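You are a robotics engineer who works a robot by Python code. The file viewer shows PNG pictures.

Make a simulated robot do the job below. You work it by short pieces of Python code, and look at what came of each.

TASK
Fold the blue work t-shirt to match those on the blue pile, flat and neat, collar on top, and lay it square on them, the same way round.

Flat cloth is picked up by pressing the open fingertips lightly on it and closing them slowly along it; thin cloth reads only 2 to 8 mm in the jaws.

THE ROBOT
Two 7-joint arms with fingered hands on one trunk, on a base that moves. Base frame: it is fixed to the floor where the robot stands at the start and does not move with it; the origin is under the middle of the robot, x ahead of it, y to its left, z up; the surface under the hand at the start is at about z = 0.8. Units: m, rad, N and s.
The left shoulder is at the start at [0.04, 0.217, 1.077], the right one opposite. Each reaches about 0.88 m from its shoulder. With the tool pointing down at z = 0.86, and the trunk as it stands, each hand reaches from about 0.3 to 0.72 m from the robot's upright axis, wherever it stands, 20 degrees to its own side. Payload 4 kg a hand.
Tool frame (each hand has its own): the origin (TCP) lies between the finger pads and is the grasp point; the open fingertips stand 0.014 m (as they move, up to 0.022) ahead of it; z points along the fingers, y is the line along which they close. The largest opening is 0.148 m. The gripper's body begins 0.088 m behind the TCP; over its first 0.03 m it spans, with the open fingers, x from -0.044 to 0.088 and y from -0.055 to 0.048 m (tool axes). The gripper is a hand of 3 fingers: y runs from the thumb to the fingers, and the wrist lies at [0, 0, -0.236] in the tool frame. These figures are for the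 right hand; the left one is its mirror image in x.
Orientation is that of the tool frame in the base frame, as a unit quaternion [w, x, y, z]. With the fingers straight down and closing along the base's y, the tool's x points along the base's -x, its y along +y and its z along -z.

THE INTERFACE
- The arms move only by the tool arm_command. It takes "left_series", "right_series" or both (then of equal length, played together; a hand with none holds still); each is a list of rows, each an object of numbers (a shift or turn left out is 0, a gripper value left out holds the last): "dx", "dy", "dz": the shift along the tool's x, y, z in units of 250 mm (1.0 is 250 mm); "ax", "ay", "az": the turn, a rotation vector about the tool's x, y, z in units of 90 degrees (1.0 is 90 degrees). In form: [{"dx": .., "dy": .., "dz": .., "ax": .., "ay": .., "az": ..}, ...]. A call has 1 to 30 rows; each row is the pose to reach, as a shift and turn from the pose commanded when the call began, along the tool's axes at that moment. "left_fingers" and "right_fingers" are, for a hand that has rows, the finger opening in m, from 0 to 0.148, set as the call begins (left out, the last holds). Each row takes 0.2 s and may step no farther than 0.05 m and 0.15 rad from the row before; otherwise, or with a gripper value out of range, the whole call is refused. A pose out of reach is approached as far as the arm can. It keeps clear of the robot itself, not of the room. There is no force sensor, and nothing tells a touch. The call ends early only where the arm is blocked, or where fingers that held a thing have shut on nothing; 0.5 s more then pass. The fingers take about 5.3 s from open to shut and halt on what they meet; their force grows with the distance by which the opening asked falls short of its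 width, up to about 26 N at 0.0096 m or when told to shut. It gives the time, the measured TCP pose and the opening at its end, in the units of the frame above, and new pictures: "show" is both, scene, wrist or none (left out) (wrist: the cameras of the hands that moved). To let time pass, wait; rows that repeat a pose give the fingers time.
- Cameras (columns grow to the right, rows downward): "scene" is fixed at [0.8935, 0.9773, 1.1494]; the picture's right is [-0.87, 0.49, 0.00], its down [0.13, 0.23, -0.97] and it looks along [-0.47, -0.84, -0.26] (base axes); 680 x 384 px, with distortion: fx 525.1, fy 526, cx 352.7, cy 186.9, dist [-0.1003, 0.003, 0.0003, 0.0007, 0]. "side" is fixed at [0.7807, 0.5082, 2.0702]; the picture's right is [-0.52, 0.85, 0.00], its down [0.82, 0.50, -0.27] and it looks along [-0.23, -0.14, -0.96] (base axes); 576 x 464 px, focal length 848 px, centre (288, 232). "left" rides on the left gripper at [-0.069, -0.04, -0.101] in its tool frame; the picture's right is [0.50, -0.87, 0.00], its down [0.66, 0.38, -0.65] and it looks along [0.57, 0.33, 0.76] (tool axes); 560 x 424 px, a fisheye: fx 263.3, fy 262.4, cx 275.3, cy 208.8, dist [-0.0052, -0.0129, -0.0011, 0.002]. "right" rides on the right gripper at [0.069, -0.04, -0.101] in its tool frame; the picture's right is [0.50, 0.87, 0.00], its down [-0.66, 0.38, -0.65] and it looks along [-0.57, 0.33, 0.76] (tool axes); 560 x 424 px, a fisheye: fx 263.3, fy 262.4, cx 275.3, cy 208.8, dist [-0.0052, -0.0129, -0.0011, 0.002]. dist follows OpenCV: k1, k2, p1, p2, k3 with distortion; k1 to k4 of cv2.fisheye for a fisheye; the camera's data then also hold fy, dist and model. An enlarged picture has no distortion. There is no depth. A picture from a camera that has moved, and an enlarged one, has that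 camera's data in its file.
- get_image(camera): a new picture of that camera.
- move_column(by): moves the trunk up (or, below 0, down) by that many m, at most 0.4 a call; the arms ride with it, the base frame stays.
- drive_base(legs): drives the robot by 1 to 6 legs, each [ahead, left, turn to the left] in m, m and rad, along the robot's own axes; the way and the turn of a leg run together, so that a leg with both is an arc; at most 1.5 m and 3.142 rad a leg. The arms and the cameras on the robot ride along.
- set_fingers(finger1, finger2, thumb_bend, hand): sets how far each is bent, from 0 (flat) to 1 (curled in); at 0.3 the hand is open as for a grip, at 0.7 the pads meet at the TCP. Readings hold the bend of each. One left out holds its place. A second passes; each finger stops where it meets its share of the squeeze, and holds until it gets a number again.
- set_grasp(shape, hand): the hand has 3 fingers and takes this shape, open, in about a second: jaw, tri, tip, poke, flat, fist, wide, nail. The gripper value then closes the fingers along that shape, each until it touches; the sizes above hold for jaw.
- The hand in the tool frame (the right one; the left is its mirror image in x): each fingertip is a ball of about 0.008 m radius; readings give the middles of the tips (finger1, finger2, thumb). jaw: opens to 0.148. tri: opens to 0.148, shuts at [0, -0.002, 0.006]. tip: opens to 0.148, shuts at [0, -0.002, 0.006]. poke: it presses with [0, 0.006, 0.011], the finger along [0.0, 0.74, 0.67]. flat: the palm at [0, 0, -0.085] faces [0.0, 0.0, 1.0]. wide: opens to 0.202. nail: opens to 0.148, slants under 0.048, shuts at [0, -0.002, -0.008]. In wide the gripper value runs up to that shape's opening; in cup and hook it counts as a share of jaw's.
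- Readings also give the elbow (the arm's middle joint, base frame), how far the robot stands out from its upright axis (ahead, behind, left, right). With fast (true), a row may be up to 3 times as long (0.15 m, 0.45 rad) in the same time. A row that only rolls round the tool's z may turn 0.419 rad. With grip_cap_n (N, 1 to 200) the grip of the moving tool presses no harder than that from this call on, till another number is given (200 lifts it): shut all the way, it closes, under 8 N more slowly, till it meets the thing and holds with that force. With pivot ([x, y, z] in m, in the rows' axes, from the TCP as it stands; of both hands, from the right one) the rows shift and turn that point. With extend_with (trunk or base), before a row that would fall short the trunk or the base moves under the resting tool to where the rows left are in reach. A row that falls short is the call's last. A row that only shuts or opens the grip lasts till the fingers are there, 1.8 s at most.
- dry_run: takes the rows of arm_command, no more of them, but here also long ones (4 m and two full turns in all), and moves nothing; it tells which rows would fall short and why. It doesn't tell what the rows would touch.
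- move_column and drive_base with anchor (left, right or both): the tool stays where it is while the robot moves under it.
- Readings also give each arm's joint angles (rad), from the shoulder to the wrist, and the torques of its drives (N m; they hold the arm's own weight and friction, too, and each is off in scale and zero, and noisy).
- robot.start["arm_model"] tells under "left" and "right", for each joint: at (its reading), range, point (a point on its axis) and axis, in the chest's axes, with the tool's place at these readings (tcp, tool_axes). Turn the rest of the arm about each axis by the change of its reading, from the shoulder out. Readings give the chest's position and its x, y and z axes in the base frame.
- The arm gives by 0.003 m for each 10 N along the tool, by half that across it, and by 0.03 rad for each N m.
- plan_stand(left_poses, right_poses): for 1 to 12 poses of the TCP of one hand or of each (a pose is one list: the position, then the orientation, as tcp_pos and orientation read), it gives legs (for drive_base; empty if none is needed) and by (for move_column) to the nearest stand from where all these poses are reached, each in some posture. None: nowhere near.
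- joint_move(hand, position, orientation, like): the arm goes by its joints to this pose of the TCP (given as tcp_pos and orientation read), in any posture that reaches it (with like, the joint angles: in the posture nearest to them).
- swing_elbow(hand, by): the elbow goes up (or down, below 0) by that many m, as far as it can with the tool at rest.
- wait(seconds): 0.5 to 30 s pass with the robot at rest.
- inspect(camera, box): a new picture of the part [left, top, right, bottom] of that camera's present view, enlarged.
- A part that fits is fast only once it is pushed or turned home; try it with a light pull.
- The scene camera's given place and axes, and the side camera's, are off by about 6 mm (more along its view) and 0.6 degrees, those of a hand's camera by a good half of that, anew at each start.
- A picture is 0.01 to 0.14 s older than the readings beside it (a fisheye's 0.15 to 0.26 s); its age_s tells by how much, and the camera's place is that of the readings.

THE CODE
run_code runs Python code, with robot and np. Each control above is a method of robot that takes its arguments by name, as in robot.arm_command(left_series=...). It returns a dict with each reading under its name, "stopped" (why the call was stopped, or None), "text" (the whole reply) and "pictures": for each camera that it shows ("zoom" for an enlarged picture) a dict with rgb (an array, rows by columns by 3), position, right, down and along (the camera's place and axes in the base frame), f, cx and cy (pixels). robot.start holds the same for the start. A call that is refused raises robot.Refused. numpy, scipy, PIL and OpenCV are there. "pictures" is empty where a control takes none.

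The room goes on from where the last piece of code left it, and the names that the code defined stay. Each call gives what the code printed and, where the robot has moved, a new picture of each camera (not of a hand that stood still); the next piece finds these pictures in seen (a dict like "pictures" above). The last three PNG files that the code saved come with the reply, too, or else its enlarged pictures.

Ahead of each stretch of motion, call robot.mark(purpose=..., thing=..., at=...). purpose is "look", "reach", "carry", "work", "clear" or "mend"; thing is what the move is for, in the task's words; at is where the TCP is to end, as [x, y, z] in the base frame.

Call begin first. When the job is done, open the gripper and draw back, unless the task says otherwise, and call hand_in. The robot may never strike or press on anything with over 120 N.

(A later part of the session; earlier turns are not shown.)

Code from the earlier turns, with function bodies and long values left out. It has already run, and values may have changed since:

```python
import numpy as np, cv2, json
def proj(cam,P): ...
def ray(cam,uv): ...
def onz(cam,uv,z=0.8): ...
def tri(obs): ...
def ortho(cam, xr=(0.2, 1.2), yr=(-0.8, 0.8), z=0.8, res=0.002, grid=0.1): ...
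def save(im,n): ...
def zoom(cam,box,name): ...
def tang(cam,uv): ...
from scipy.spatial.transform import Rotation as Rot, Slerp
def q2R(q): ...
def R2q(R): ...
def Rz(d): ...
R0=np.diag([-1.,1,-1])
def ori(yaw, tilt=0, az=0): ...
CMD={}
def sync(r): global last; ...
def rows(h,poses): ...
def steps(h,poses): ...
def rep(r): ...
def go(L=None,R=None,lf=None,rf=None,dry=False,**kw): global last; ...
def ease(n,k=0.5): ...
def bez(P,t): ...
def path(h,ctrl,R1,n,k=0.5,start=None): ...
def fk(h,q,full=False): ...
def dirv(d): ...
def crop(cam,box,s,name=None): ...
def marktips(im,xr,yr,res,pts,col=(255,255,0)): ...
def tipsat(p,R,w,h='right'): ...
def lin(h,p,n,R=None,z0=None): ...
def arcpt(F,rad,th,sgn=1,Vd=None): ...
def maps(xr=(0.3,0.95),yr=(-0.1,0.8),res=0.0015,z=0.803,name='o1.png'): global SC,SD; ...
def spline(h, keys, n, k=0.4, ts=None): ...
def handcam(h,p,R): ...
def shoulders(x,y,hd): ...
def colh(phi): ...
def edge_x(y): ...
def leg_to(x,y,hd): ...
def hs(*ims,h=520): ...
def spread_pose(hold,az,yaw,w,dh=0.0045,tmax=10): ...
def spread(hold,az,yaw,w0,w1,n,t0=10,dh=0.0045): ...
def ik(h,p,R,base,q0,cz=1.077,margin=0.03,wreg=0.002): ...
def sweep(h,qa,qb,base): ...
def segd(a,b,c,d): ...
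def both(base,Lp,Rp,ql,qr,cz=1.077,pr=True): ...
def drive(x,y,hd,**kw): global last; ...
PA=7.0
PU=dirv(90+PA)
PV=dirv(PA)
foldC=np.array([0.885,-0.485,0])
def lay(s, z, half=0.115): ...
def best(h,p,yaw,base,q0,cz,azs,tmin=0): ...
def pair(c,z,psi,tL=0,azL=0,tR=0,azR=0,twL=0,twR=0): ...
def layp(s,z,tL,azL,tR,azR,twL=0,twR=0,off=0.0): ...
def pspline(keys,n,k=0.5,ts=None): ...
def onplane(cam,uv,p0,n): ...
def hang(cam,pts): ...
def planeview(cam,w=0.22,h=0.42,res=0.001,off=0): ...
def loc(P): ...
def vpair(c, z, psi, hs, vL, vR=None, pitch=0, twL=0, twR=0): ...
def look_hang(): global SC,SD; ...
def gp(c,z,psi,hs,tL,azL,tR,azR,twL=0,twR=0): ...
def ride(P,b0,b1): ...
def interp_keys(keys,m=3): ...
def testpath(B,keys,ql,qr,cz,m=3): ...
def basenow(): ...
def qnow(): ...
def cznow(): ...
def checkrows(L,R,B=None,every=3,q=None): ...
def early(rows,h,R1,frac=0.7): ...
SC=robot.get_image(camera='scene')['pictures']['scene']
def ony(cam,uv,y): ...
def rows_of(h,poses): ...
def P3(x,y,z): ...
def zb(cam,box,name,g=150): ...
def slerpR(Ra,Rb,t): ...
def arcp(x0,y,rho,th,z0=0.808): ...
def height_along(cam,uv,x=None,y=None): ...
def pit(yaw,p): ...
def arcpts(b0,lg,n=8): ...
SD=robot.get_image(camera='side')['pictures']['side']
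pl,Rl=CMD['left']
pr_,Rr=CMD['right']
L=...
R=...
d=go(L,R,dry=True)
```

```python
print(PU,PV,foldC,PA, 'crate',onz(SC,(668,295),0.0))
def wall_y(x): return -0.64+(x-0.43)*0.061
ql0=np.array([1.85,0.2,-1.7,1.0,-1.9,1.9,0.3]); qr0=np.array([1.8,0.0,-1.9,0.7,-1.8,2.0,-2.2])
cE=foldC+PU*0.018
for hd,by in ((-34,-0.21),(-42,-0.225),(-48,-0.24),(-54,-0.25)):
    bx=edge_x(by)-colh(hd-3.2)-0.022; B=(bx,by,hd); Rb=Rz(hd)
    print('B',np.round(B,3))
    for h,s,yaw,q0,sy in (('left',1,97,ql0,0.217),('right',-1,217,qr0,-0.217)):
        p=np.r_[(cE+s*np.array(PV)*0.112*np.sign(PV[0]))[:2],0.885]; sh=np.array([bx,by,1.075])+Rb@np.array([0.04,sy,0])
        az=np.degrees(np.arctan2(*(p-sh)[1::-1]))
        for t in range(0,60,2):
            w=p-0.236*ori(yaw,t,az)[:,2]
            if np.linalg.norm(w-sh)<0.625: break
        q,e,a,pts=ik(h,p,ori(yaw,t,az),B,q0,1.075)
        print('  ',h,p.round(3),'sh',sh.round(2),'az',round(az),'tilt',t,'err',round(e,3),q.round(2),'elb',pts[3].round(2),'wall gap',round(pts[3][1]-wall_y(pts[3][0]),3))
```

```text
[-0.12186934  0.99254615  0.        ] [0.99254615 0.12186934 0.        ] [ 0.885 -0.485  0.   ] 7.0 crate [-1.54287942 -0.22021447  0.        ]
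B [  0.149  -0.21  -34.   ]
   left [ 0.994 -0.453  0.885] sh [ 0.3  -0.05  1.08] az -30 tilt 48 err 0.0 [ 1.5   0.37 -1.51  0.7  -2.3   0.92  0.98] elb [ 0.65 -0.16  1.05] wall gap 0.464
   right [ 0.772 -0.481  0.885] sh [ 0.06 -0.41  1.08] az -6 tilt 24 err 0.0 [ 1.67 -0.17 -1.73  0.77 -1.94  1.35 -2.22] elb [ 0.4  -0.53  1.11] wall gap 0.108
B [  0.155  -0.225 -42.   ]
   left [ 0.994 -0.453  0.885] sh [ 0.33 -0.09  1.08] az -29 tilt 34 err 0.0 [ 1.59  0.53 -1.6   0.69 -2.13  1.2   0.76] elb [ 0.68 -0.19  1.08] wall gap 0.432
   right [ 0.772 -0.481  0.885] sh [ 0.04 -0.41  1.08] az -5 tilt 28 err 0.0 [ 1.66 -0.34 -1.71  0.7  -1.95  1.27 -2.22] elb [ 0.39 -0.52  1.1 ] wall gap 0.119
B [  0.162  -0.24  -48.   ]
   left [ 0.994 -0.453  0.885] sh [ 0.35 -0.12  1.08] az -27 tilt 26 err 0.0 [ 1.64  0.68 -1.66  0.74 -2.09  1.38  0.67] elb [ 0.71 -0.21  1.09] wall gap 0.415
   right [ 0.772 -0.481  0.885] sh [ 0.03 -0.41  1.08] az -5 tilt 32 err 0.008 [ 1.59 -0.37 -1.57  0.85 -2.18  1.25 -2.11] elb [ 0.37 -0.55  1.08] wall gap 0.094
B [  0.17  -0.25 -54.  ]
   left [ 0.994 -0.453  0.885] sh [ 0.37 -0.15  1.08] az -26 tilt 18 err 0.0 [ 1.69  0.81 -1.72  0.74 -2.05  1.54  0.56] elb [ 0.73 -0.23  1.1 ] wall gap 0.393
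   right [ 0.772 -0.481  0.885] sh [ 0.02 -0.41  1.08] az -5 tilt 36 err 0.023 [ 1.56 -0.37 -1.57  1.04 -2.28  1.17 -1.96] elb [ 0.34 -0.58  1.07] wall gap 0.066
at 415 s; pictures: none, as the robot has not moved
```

```python
BE=(0.153,-0.23,-40.0)
F0=P3(0.594,0.340,0)
def stance(F,yaw):
    d=Rz(yaw-7)@(foldC-P3(BE[0],BE[1],0)); return (F[0]-d[0],F[1]-d[1],BE[2]+yaw-7)
S0=stance(F0,0); print(S0)
def oL(yaw,t=36): return ori(55+yaw,t,-35+yaw)
def oR(yaw,t=27): return ori(198+yaw,t,-12+yaw)
def hands(F,yaw,z,hl=0.108,hr=0.112,s=0.015,tl=36,tr=27):
    Rr=Rz(yaw); F=P3(F[0],F[1],z)
    return (F+Rr@P3(hl,s,0),oL(yaw,tl)),(F+Rr@P3(-hr,s,0),oR(yaw,tr))
b0=basenow(); lg=leg_to(*S0); print(lg)
for b in arcpts(b0,lg): print(np.round(b,3), round(edge_x(b[1])-colh(b[2]-3.2)-b[0],3), ride(CMD['left'],b0,b)[0].round(2), ride(CMD['right'],b0,b)[0].round(2))
sL=ride(CMD['left'],b0,S0); sR=ride(CMD['right'],b0,S0)
H=hands(F0,0,0.90)
L=path('left',[P3(0.35,0.55,0.96),P3(0.62,0.48,0.96),H[0][0]],H[0][1],18,start=sL)
R=path('right',[P3(0.38,0.17,0.96),H[1][0]],H[1][1],18,start=sR)
ql,qr=checkrows(L,R,B=S0)
for z in (0.83,0.91):
    H=hands(F0,0,z); both(S0,H[0],H[1],ql,qr,cznow())
```

```text
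(np.float64(-0.10146710043313512), np.float64(0.6823076280411051), -47.0)
[-0.22369322025092292, 0.028186037871753715, -1.150304748437335]
[ 0.069  0.601 10.669] 0.068 [0.43 0.61 0.95] [0.7  0.55 0.95]
[0.041 0.602 2.431] 0.105 [0.4  0.56 0.95] [0.65 0.46 0.95]
[ 0.013  0.606 -5.808] 0.122 [0.36 0.51 0.95] [0.6  0.38 0.95]
[-1.4000e-02  6.1400e-01 -1.4046e+01] 0.141 [0.32 0.47 0.95] [0.53 0.3  0.95]
[ -0.039   0.626 -22.285] 0.163 [0.27 0.44 0.95] [0.46 0.24 0.95]
[ -0.062   0.642 -30.523] 0.185 [0.21 0.41 0.95] [0.37 0.19 0.95]
[ -0.083   0.661 -38.762] 0.209 [0.16 0.4  0.95] [0.28 0.15 0.95]
[ -0.101   0.682 -47.   ] 0.233 [0.1  0.39 0.95] [0.19 0.12 0.95]
L 0.0 0.0 [ 1.86  0.44 -1.52  2.1  -1.89  1.81  0.38] R 0.0 0.0 [ 1.88  0.22 -1.87  0.97 -1.9   1.93 -1.34] gap 0.284 elbR [-0.03  0.22  1.18]
L 0.0 0.0 [ 1.89  0.78 -1.6   2.11 -1.99  1.79  0.23] R 0.0 0.0 [ 1.86  0.09 -1.83  0.87 -1.91  1.82 -1.49] gap 0.309 elbR [0.01 0.25 1.17]
L 0.0 0.0 [ 1.87  0.93 -1.66  1.86 -2.09  1.7   0.08] R 0.0 0.0 [ 1.82 -0.03 -1.79  0.81 -1.92  1.69 -1.65] gap 0.292 elbR [0.04 0.28 1.16]
L 0.0 0.0 [ 1.77  0.87 -1.65  1.48 -2.15  1.52  0.07] R 0.0 0.0 [ 1.77 -0.14 -1.75  0.77 -1.93  1.54 -1.79] gap 0.255 elbR [0.07 0.31 1.14]
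L 0.0 0.0 [ 1.66  0.69 -1.6   1.07 -2.19  1.35  0.13] R 0.0 0.0 [ 1.72 -0.23 -1.72  0.74 -1.94  1.41 -1.92] gap 0.219 elbR [0.09 0.33 1.12]
L 0.0 0.0 [ 1.59  0.49 -1.56  0.71 -2.19  1.21  0.16] R 0.0 0.0 [ 1.69 -0.31 -1.7   0.71 -1.94  1.32 -2.02] gap 0.186 elbR [0.1  0.36 1.11]
L 0.0 0.0 [ 1.47  0.48 -1.54  0.68 -2.2   1.08  0.22] R 0.0 0.0 [ 1.56 -0.31 -1.74  0.71 -1.99  1.21 -1.96] gap 0.187 elbR [0.1  0.35 1.07]
L 0.0 0.0 [ 1.61  0.49 -1.56  0.7  -2.19  1.23  0.15] R 0.0 0.0 [ 1.7  -0.31 -1.69  0.7  -1.93  1.33 -2.04] gap 0.186 elbR [0.1  0.36 1.12]
at 415 s; pictures: none, as the robot has not moved
```

```python
def oR(yaw,t=27): return ori(-42+yaw,t,-12+yaw)
H=hands(F0,0,0.90)
L=path('left',[P3(0.35,0.55,0.96),P3(0.62,0.48,0.96),H[0][0]],H[0][1],20,start=sL,k=0.3)
R=path('right',[P3(0.38,0.17,0.96),H[1][0]],H[1][1],20,start=sR,k=0.3)
ql,qr=checkrows(L,R,B=S0)
for z in (0.83,0.91):
    H=hands(F0,0,z); both(S0,H[0],H[1],ql,qr,cznow())
robot.mark(purpose='reach',thing='fold edge of the folded blue t-shirt',at=[0.702,0.355,0.83])
r=drive(*S0)
maps((0.35,0.9),(0.1,0.8),0.001,0.83,'o1.png')
zs=zb('scene',[200,240,580,384],'z3.png',150)
```

```text
L 0.0 0.0 [ 1.86  0.45 -1.52  2.11 -1.89  1.81  0.38] R 0.0 0.0 [ 1.85  0.18 -1.85  0.77 -1.87  2.04 -1.03] gap 0.295 elbR [-0.02  0.22  1.17]
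L 0.0 0.0 [ 1.89  0.75 -1.59  2.12 -1.97  1.8   0.25] R 0.0 0.0 [ 1.79 -0.   -1.8   0.43 -1.84  2.06 -0.77] gap 0.312 elbR [0.03 0.27 1.15]
L 0.0 0.0 [ 1.88  0.91 -1.65  1.94 -2.07  1.74  0.11] R 0.001 0.0 [ 1.74 -0.16 -1.73  0.18 -1.8   1.98 -0.35] gap 0.302 elbR [0.07 0.31 1.13]
L 0.0 0.0 [ 1.82  0.92 -1.66  1.65 -2.13  1.6   0.06] R 0.004 0.01 [ 1.71 -0.29 -1.66  0.06 -1.75  1.81  0.2 ] gap 0.274 elbR [0.09 0.35 1.12]
L 0.0 0.0 [ 1.72  0.8  -1.63  1.31 -2.17  1.45  0.09] R 0.012 0.03 [ 1.69 -0.37 -1.59  0.11 -1.79  1.61  0.85] gap 0.241 elbR [0.11 0.38 1.11]
L 0.0 0.0 [ 1.64  0.63 -1.59  0.96 -2.19  1.3   0.15] R 0.0 0.0 [ 1.65 -0.22 -1.56  0.74 -2.01  1.4   1.84] gap 0.21 elbR [0.08 0.33 1.1 ]
L 0.0 0.0 [ 1.59  0.49 -1.56  0.71 -2.19  1.21  0.16] R 0.0 0.0 [ 1.64 -0.3  -1.58  0.71 -2.09  1.38  2.14] gap 0.186 elbR [0.1  0.35 1.1 ]
L 0.0 0.0 [ 1.47  0.48 -1.54  0.68 -2.2   1.09  0.22] R 0.0 0.0 [ 1.52 -0.3  -1.61  0.71 -2.14  1.28  2.2 ] gap 0.187 elbR [0.1  0.35 1.06]
L 0.0 0.0 [ 1.61  0.49 -1.56  0.7  -2.19  1.23  0.15] R 0.0 0.0 [ 1.66 -0.31 -1.58  0.7  -2.08  1.4   2.13] gap 0.186 elbR [0.1  0.35 1.11]
t 419.0 stopped None base [-0.099, 0.6788, -0.81] chest z 1.0745
left [0.1027, 0.383, 0.9532] err mm [0. 0. 0.] rot 0.0 w 0.0269 
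  tips [[-0.0187, 0.0114, 0.0053], [0.0177, 0.0111, 0.006], [0.0002, -0.0206, 0.0056]] 
  q [1.847, 0.15, -1.489, 1.939, -1.834, 1.806, 0.38] tq [11.88, 1.24, 6.93, -3.03, 0.12, -0.06, -0.08] elb [0.344, 0.562, 1.178]
right [0.1944, 0.1221, 0.9531] err mm [0. 0. 0.] rot 0.0 w 0.0265 
  tips [[0.0183, 0.0101, 0.0057], [-0.019, 0.0119, 0.0063], [0.0007, -0.0211, 0.0061]] 
  q [1.911, 0.33, -1.881, 1.087, -1.902, 1.991, -1.19] tq [19.47, -1.41, 5.33, -1.38, 0.1, 0.09, 0.02] elb [-0.064, 0.193, 1.185]
z3.png {'position': array([0.894, 0.977, 1.149]), 'right': array([-0.872,  0.489,  0.   ]), 'down': array([ 0.127,  0.227, -0.966]), 'along': array([-0.472, -0.842, -0.261]), 'f': np.float64(911.8), 'cx': np.float64(271.6), 'cy': np.float64(11.4), 'age_s': np.float64(0.129), 'rgb': (385, 680, 3)}
at 419 s; pictures: scene, right, left, side, o1.png, z3.png
```

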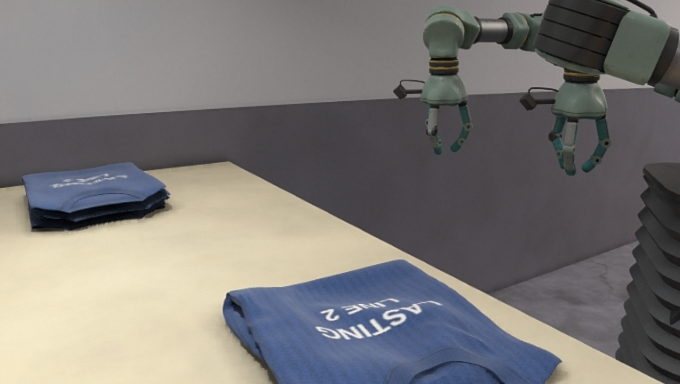

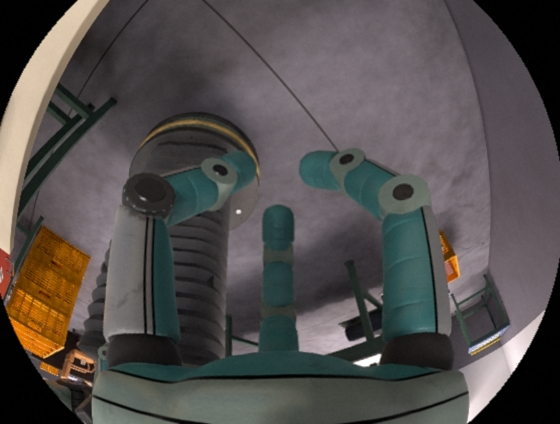

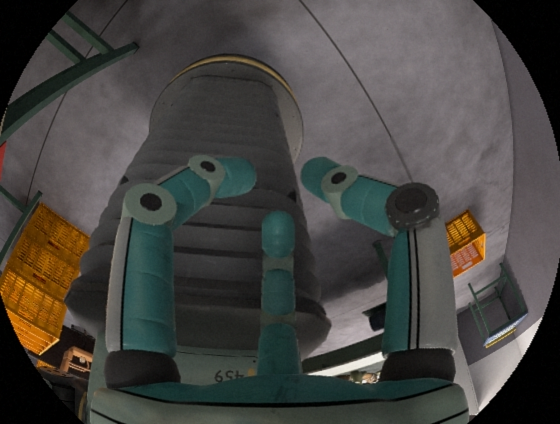

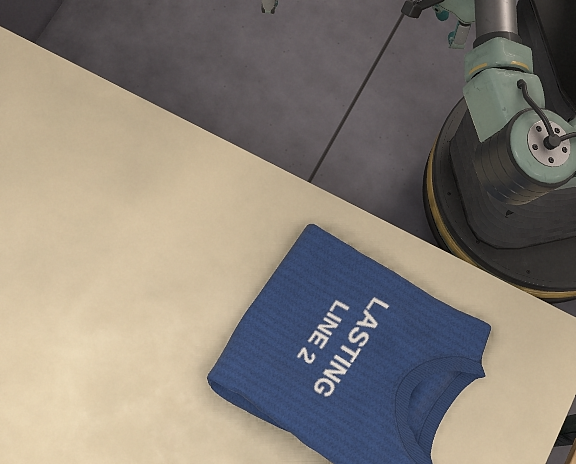

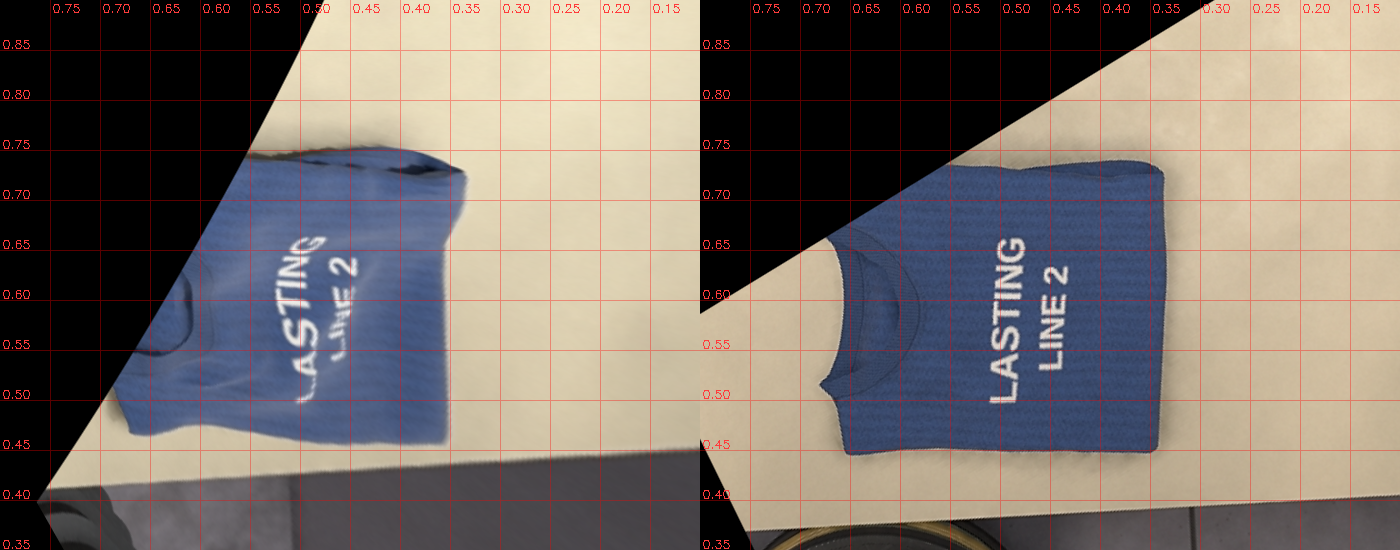

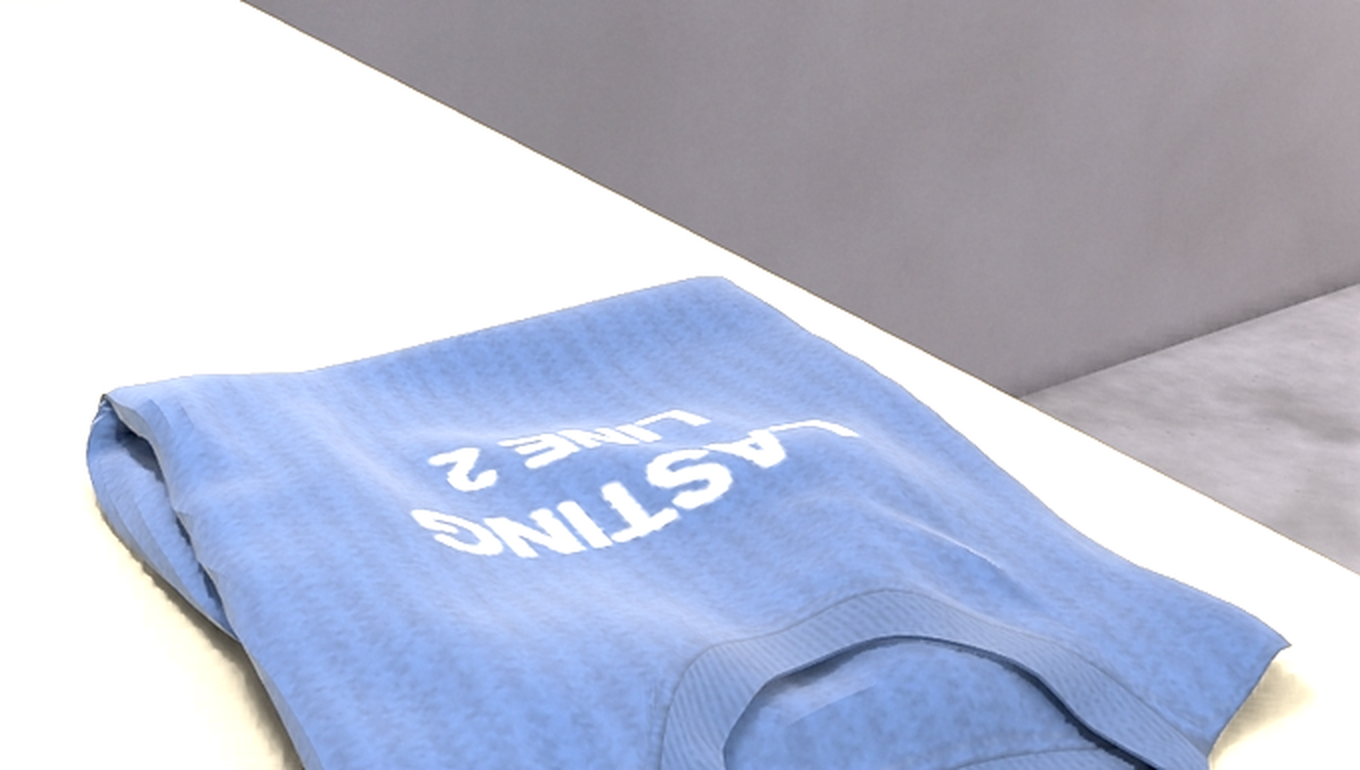

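```python
def ytv(Rm):
    z=Rm[:,2]; t=np.degrees(np.arccos(np.clip(-z[2],-1,1))); az=np.degrees(np.arctan2(z[1],z[0]))
    M=ori(0,t,az)@R0.T; Y=M.T@Rm@R0.T; return np.degrees(np.arctan2(Y[1,0],Y[0,0])),t*np.array([np.cos(np.radians(az)),np.sin(np.radians(az))])
def oyt(y,v): return ori(y,np.hypot(*v),np.degrees(np.arctan2(v[1],v[0])))
def reorient(rows,h,y1,t1,az1,ft=0.7,fy=1.0):
    y0,v0=ytv(CMD[h][1]); v1=t1*np.array([np.cos(np.radians(az1)),np.sin(np.radians(az1))]); n=len(rows); out=[]
    for i,(p,_) in enumerate(rows):
        a=min(1,(i+1)/(n*ft)); a=0.6*a+0.4*(3*a*a-2*a**3); b=min(1,(i+1)/(n*fy)); b=0.75*b+0.25*(3*b*b-2*b**3)
        out.append((p,oyt(y0+(y1-y0)*b,v0+(v1-v0)*a)))
    return out
print(ytv(CMD['left'][1]),ytv(CMD['right'][1]))
F0=P3(0.592,0.338,0); H=hands(F0,0,0.895,s=0.010)
n=22
L=reorient(path('left',[P3(0.35,0.55,0.96),P3(0.62,0.48,0.96),H[0][0]],H[0][1],n,k=0.3),'left',55,36,-35,0.9)
R=reorient(path('right',[P3(0.36,0.18,0.96),H[1][0]],H[1][1],n,k=0.3),'right',-42,27,-12,0.7)
checkrows(L,R); d=go(L,R,dry=True)
if 'every row is in reach' in d['text']:
    r=go(L,R,lf=0.05,rf=0.042)
```

```text
(np.float64(-5.392612131394621), array([-4.692792  , -2.18860063])) (np.float64(114.5295474557848), array([-4.57513075, -2.23933358]))
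L 0.0 0.0 [ 1.88  0.39 -1.53  2.08 -1.88  1.83  0.39] R 0.0 0.0 [ 1.87  0.28 -1.8   1.03 -1.93  1.93 -0.83] gap 0.285 elbR [-0.04  0.2   1.17]
L 0.0 0.0 [ 1.92  0.64 -1.62  2.12 -1.97  1.84  0.3 ] R 0.0 0.0 [ 1.81  0.25 -1.69  1.05 -1.98  1.84 -0.34] gap 0.308 elbR [-0.03  0.21  1.16]
L 0.0 0.0 [ 1.94  0.82 -1.71  2.02 -2.09  1.81  0.19] R 0.0 0.0 [ 1.75  0.21 -1.57  1.09 -2.06  1.74  0.2 ] gap 0.305 elbR [-0.02  0.21  1.14]
L 0.0 0.0 [ 1.89  0.88 -1.74  1.81 -2.2   1.7   0.14] R 0.0 0.0 [ 1.67  0.15 -1.46  1.12 -2.18  1.65  0.75] gap 0.286 elbR [0.   0.22 1.12]
L 0.0 0.0 [ 1.8   0.84 -1.71  1.53 -2.25  1.53  0.17] R 0.0 0.0 [ 1.59  0.06 -1.38  1.12 -2.31  1.6   1.27] gap 0.259 elbR [0.03 0.24 1.09]
L 0.0 0.0 [ 1.69  0.72 -1.65  1.23 -2.27  1.37  0.23] R 0.0 0.0 [ 1.55 -0.09 -1.33  0.99 -2.41  1.6   1.65] gap 0.227 elbR [0.07 0.28 1.07]
L 0.0 0.0 [ 1.6   0.55 -1.59  0.86 -2.23  1.24  0.22] R 0.0 0.0 [ 1.52 -0.23 -1.28  0.83 -2.48  1.58  1.97] gap 0.199 elbR [0.09 0.33 1.07]
L 0.0 0.0 [ 1.58  0.47 -1.56  0.7  -2.2   1.2   0.18] R 0.0 0.0 [ 1.51 -0.28 -1.26  0.78 -2.5   1.57  2.05] gap 0.187 elbR [0.1  0.34 1.06]
[('left', (np.float64(0.0365), 0.066)), ('right', (np.float64(0.0195), 0.146))]
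every row is in reach
left fingertips at the last pose, as now bent (base frame): [[0.707, 0.366, 0.884], [0.686, 0.337, 0.884], [0.717, 0.337, 0.903]]
right fingertips at the last pose, as now bent (base frame): [[0.478, 0.367, 0.885], [0.502, 0.344, 0.9], [0.47, 0.332, 0.885]]
t 424.9 stopped None base [-0.099, 0.6789, -0.81] chest z 1.0742
left [0.701, 0.3486, 0.895] err mm [1.  0.6 0. ] rot 0.008 w 0.0503 
  tips [[-0.0279, 0.0168, 0.0064], [0.0274, 0.0164, 0.0059], [-0.0002, -0.0335, 0.0054]] 
  q [1.588, 0.504, -1.546, 0.761, -2.224, 1.225, 0.197] tq [16.67, 0.4, 5.04, 0.2, -0.2, -0.31, 0.09] elb [0.422, 0.66, 1.082]
right [0.4807, 0.3481, 0.8948] err mm [ 0.7  0.1 -0.2] rot 0.005 w 0.0421 
  tips [[0.0249, 0.014, 0.0058], [-0.0249, 0.0151, 0.006], [-0.0006, -0.0299, 0.0063]] 
  q [1.545, -0.262, -1.344, 0.815, -2.423, 1.546, 2.112] tq [19.36, -0.28, 4.67, 2.04, -0.08, -0.26, 0.01] elb [0.097, 0.335, 1.073]
at 425 s; pictures: scene, right, left, side
```

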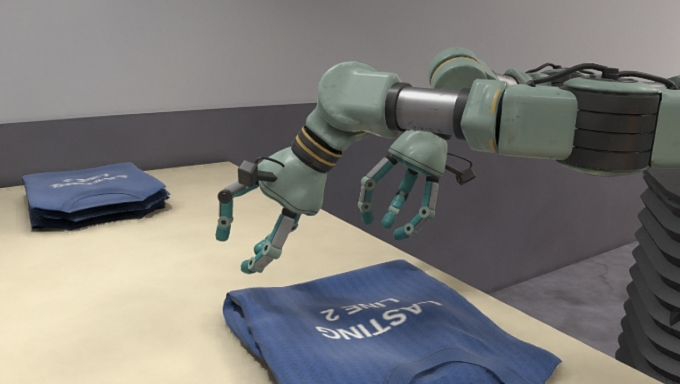

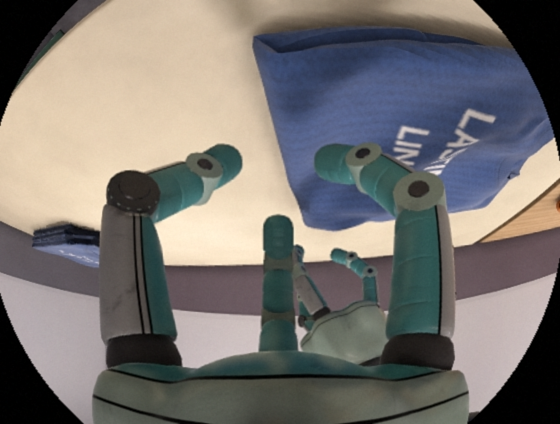

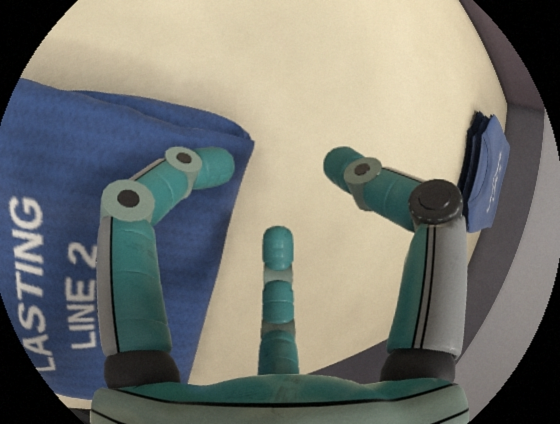

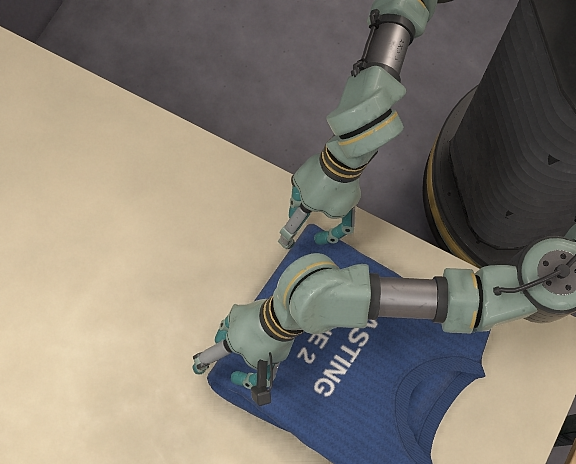

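```python
zl=zb('left',[150,70,330,250],'z1.png',150)
zr=zb('right',[220,0,420,130],'z2.png',130)
PLc=robot.get_image(camera='left')['pictures']['left']; PRc=robot.get_image(camera='right')['pictures']['right']
SD=robot.get_image(camera='side')['pictures']['side']; SC=robot.get_image(camera='scene')['pictures']['scene']
print('far corner',tri([(PLc,(254,142)),(PRc,(305,227))]),tri([(PLc,(254,142)),(SC,(228,292))]),tri([(SD,(207,378)),(SC,(228,292))]))
print('near corner',tri([(PRc,(254,37)),(SD,(310,224))]),tri([(PRc,(254,37)),(SC,(402,260))]),tri([(SD,(312,224)),(SC,(402,260))]))
for z in (0.815,0.825,0.835):
    print(z,[onz(PLc,u,z).round(3)[:2] for u in ((254,142),(243,185),(228,235),(213,295))],[onz(PRc,u,z).round(3)[:2] for u in ((254,37),(257,65),(265,95),(280,160))])
```

```text
z1.png {'position': array([0.719, 0.421, 0.999]), 'right': array([ 0.291, -0.808,  0.512]), 'down': array([-0.939, -0.138,  0.314]), 'along': array([-0.183, -0.572, -0.799]), 'f': np.float64(684.3), 'cx': np.float64(398.7), 'cy': np.float64(442.2), 'age_s': np.float64(0.187), 'rgb': (560, 560, 3)}
z2.png {'position': array([0.367, 0.372, 0.949]), 'right': array([ 0.209,  0.978, -0.007]), 'down': array([ 0.374, -0.074,  0.924]), 'along': array([ 0.904, -0.196, -0.381]), 'f': np.float64(494.5), 'cx': np.float64(138.1), 'cy': np.float64(662.7), 'age_s': np.float64(0.217), 'rgb': (560, 560, 3)}
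far corner (array([0.72557486, 0.33681614, 0.83012376]), [array([-1.9, -0.4]), array([-0.8,  0.5])]) (array([0.72625684, 0.33421984, 0.82864085]), [array([ 0.5, -0.5]), array([0.4, 0.1])]) (array([0.72812666, 0.33869324, 0.83109602]), [array([ 0.1, -0.1]), array([-0.1,  0. ])])
near corner (array([0.44426062, 0.34232394, 0.80597146]), [array([ 1.1, -0.2]), array([-0.3, -0.3])]) (array([0.44220926, 0.34059315, 0.81677649]), [array([-4.1,  6.6]), array([2.4, 1.5])]) (array([0.44909648, 0.34690927, 0.82345138]), [array([-1.1,  0.5]), array([ 1.2, -0.2])])
0.815 [array([0.726, 0.328]), array([0.691, 0.326]), array([0.648, 0.327]), array([0.587, 0.327])] [array([0.439, 0.344]), array([0.46, 0.34]), array([0.486, 0.338]), array([0.569, 0.332])]
0.825 [array([0.726, 0.333]), array([0.693, 0.331]), array([0.652, 0.332]), array([0.595, 0.332])] [array([0.434, 0.346]), array([0.453, 0.342]), array([0.477, 0.341]), array([0.554, 0.335])]
0.835 [array([0.725, 0.338]), array([0.694, 0.336]), array([0.656, 0.337]), array([0.602, 0.337])] [array([0.429, 0.348]), array([0.446, 0.345]), array([0.468, 0.343]), array([0.538, 0.338])]
at 425 s; pictures: z1.png, z2.png
```

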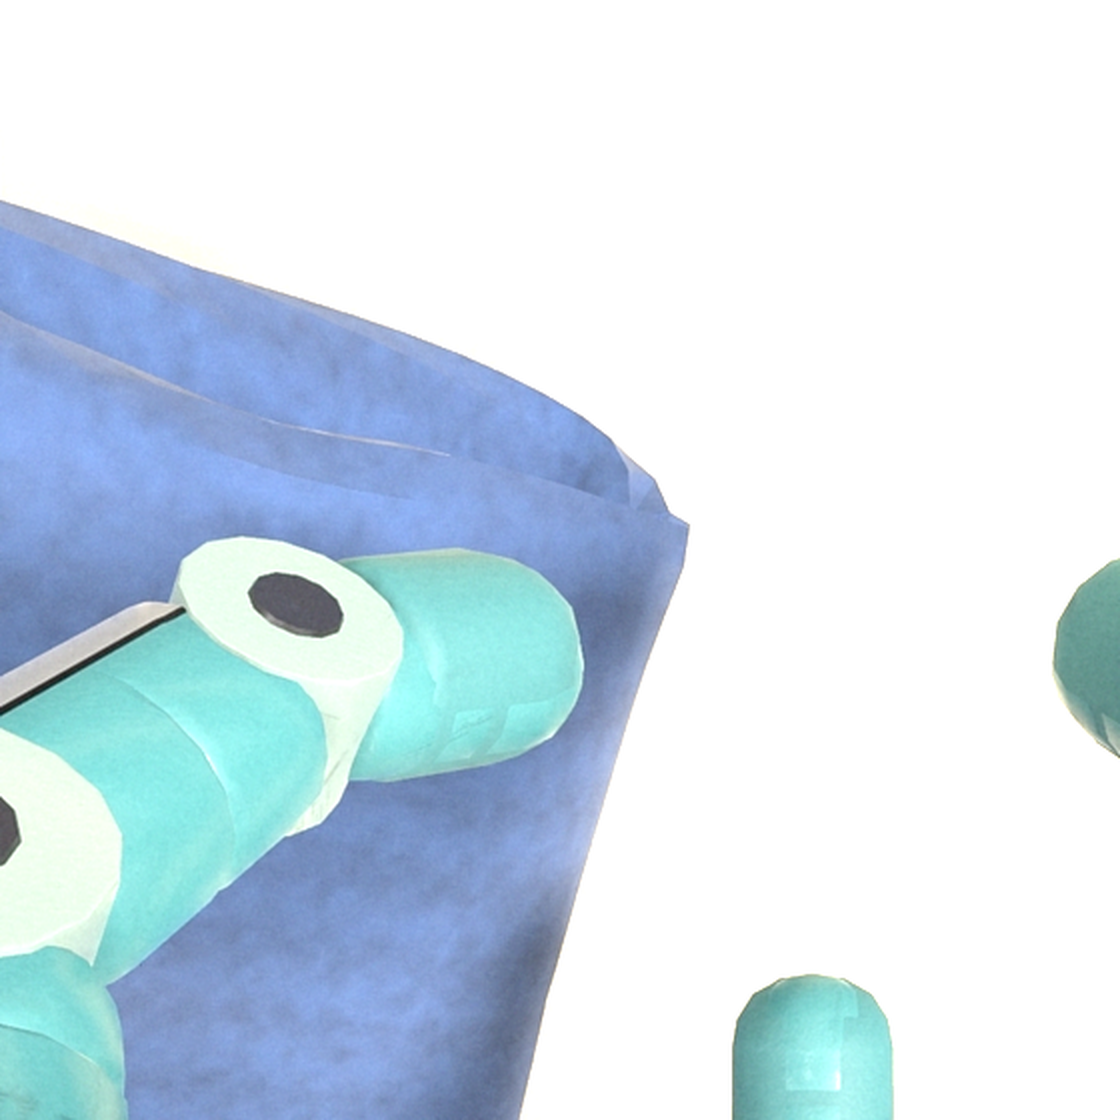

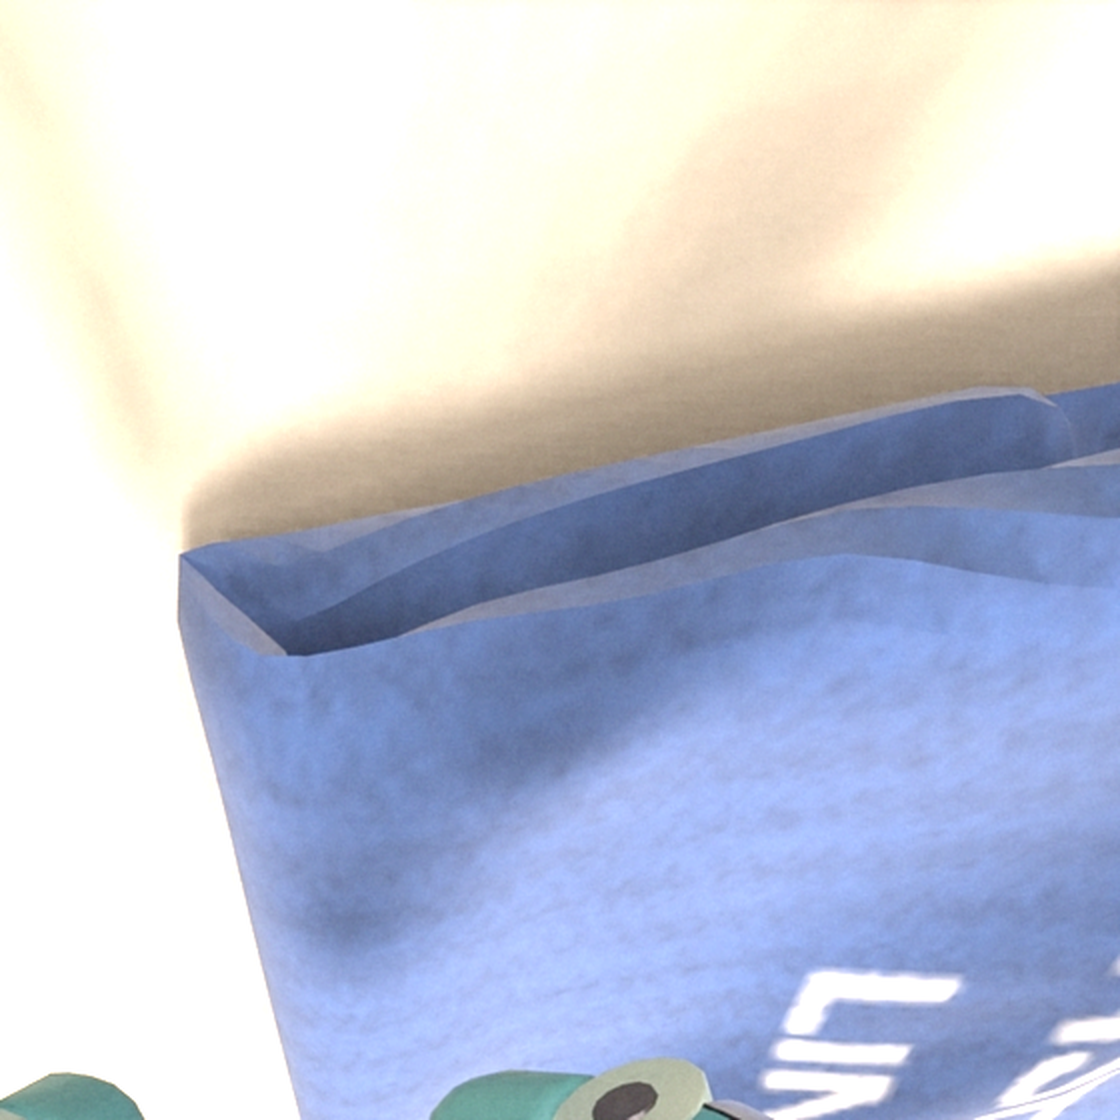

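```python
def addtilt(Rm,t,az):
    a=np.radians(az); return Rot.from_rotvec(np.array([np.sin(a),-np.cos(a),0.])*np.radians(t)).as_matrix()@Rm
RL0=addtilt(oL(0),7,55); RR0=addtilt(oR(0),7,78)
GL=(P3(0.696,0.330,0.8285),RL0); GR=(P3(0.473,0.344,0.8258),RR0)
for (p,Rm),w in ((GL,0.05),(GR,0.042)): print([t.round(4) for t in tipsat(p,Rm,w)], [(t-p).round(4) for t in tipsat(p,Rm,0.005)])
L=path('left',[P3(0.697,0.332,0.86),GL[0]],GL[1],5,k=0.8); R=path('right',[P3(0.474,0.344,0.86),GR[0]],GR[1],5,k=0.8)
L=early(L,'left',GL[1],0.8); R=early(R,'right',GR[1],0.8)
checkrows(L,R); d=go(L,R,dry=True)
```

```text
[array([0.6727, 0.3139, 0.8106]), array([0.7052, 0.3603, 0.8175]), array([0.7197, 0.3112, 0.8429])] [array([-0.0052, -0.0062, -0.009 ]), array([ 0.0051,  0.0086, -0.0068]), array([ 0.0098, -0.007 ,  0.0013])]
[array([0.4685, 0.3719, 0.817 ]), array([0.5007, 0.3371, 0.8336]), array([0.4581, 0.3232, 0.8109])] [array([ 0.0002,  0.0102, -0.0066]), array([ 0.0118, -0.0024, -0.0006]), array([-0.0036, -0.0075, -0.0088])]
L 0.0 0.0 [ 1.52  0.37 -1.58  0.58 -2.26  1.16  0.19] R 0.0 0.0 [ 1.43 -0.21 -1.3   0.82 -2.4   1.45  2.11] gap 0.175 elbR [0.09 0.32 1.03]
L 0.0 0.0 [ 1.48  0.33 -1.58  0.52 -2.27  1.12  0.19] R 0.0 0.0 [ 1.38 -0.2  -1.29  0.82 -2.4   1.41  2.11] gap 0.172 elbR [0.08 0.32 1.02]
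[('left', (np.float64(0.0191), 0.035)), ('right', (np.float64(0.0193), 0.035))]
every row is in reach
left fingertips at the last pose, as now bent (base frame): [[0.705, 0.361, 0.817], [0.673, 0.315, 0.81], [0.72, 0.312, 0.843]]
right fingertips at the last pose, as now bent (base frame): [[0.469, 0.372, 0.817], [0.501, 0.338, 0.834], [0.459, 0.323, 0.811]]
at 425 s; pictures: scene, side
```

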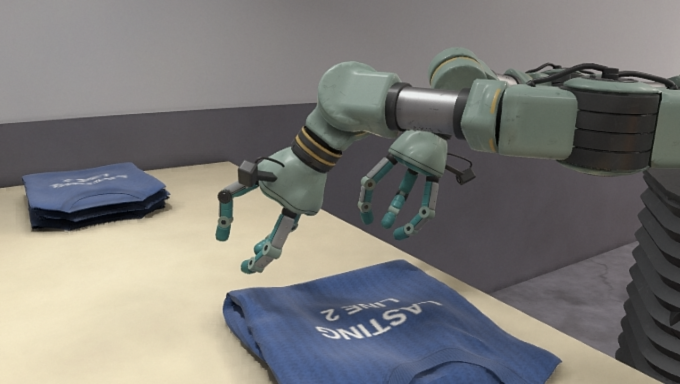

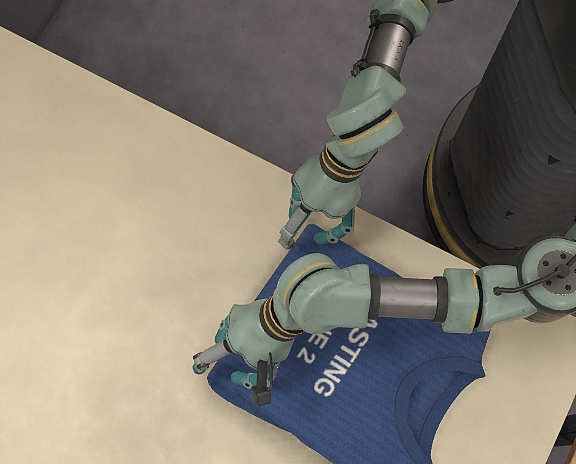

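```python
r=go(L,R)
zl=zb('left',[170,90,390,290],'z1.png',150)
zr=zb('right',[170,70,390,280],'z2.png',130)
zs=zb('scene',[190,220,440,340],'z3.png',160)
```

```text
t 426.6 stopped None base [-0.099, 0.6789, -0.81] chest z 1.0743
left [0.697, 0.3304, 0.829] err mm [1.  0.4 0.5] rot 0.005 w 0.0499 
  tips [[-0.0285, 0.0158, 0.0061], [0.0274, 0.0164, 0.0059], [-0.0002, -0.0335, 0.0054]] 
  q [1.496, 0.374, -1.597, 0.607, -2.293, 1.134, 0.234] tq [15.59, -0.17, 4.04, -0.39, 0.04, -0.34, -0.01] elb [0.401, 0.618, 1.0481]
right [0.4736, 0.3439, 0.8262] err mm [ 0.6 -0.1  0.4] rot 0.003 w 0.0421 
  tips [[0.0242, 0.0149, 0.0058], [-0.0249, 0.0151, 0.006], [-0.0006, -0.0299, 0.0063]] 
  q [1.388, -0.195, -1.302, 0.86, -2.405, 1.419, 2.143] tq [18.05, -1.92, 4.27, 2.3, -0.03, -0.15, -0.03] elb [0.082, 0.316, 1.019]
z1.png {'position': array([0.707, 0.392, 0.941]), 'right': array([ 0.255, -0.857,  0.448]), 'down': array([-0.959, -0.164,  0.231]), 'along': array([-0.124, -0.488, -0.864]), 'f': np.float64(580.0), 'cx': np.float64(266.2), 'cy': np.float64(332.8), 'age_s': np.float64(0.19), 'rgb': (560, 560, 3)}
z2.png {'position': array([0.358, 0.361, 0.88 ]), 'right': array([0.209, 0.971, 0.118]), 'down': array([ 0.349, -0.186,  0.918]), 'along': array([ 0.914, -0.151, -0.377]), 'f': np.float64(561.2), 'cx': np.float64(266.1), 'cy': np.float64(374.3), 'age_s': np.float64(0.221), 'rgb': (560, 560, 3)}
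z3.png {'position': array([0.894, 0.977, 1.149]), 'right': array([-0.872,  0.489,  0.   ]), 'down': array([ 0.127,  0.227, -0.966]), 'along': array([-0.472, -0.842, -0.261]), 'f': np.float64(1404.5), 'cx': np.float64(443.8), 'cy': np.float64(-60.2), 'age_s': np.float64(0.113), 'rgb': (385, 680, 3)}
at 427 s; pictures: scene, right, left, side, z1.png, z2.png, z3.png
```

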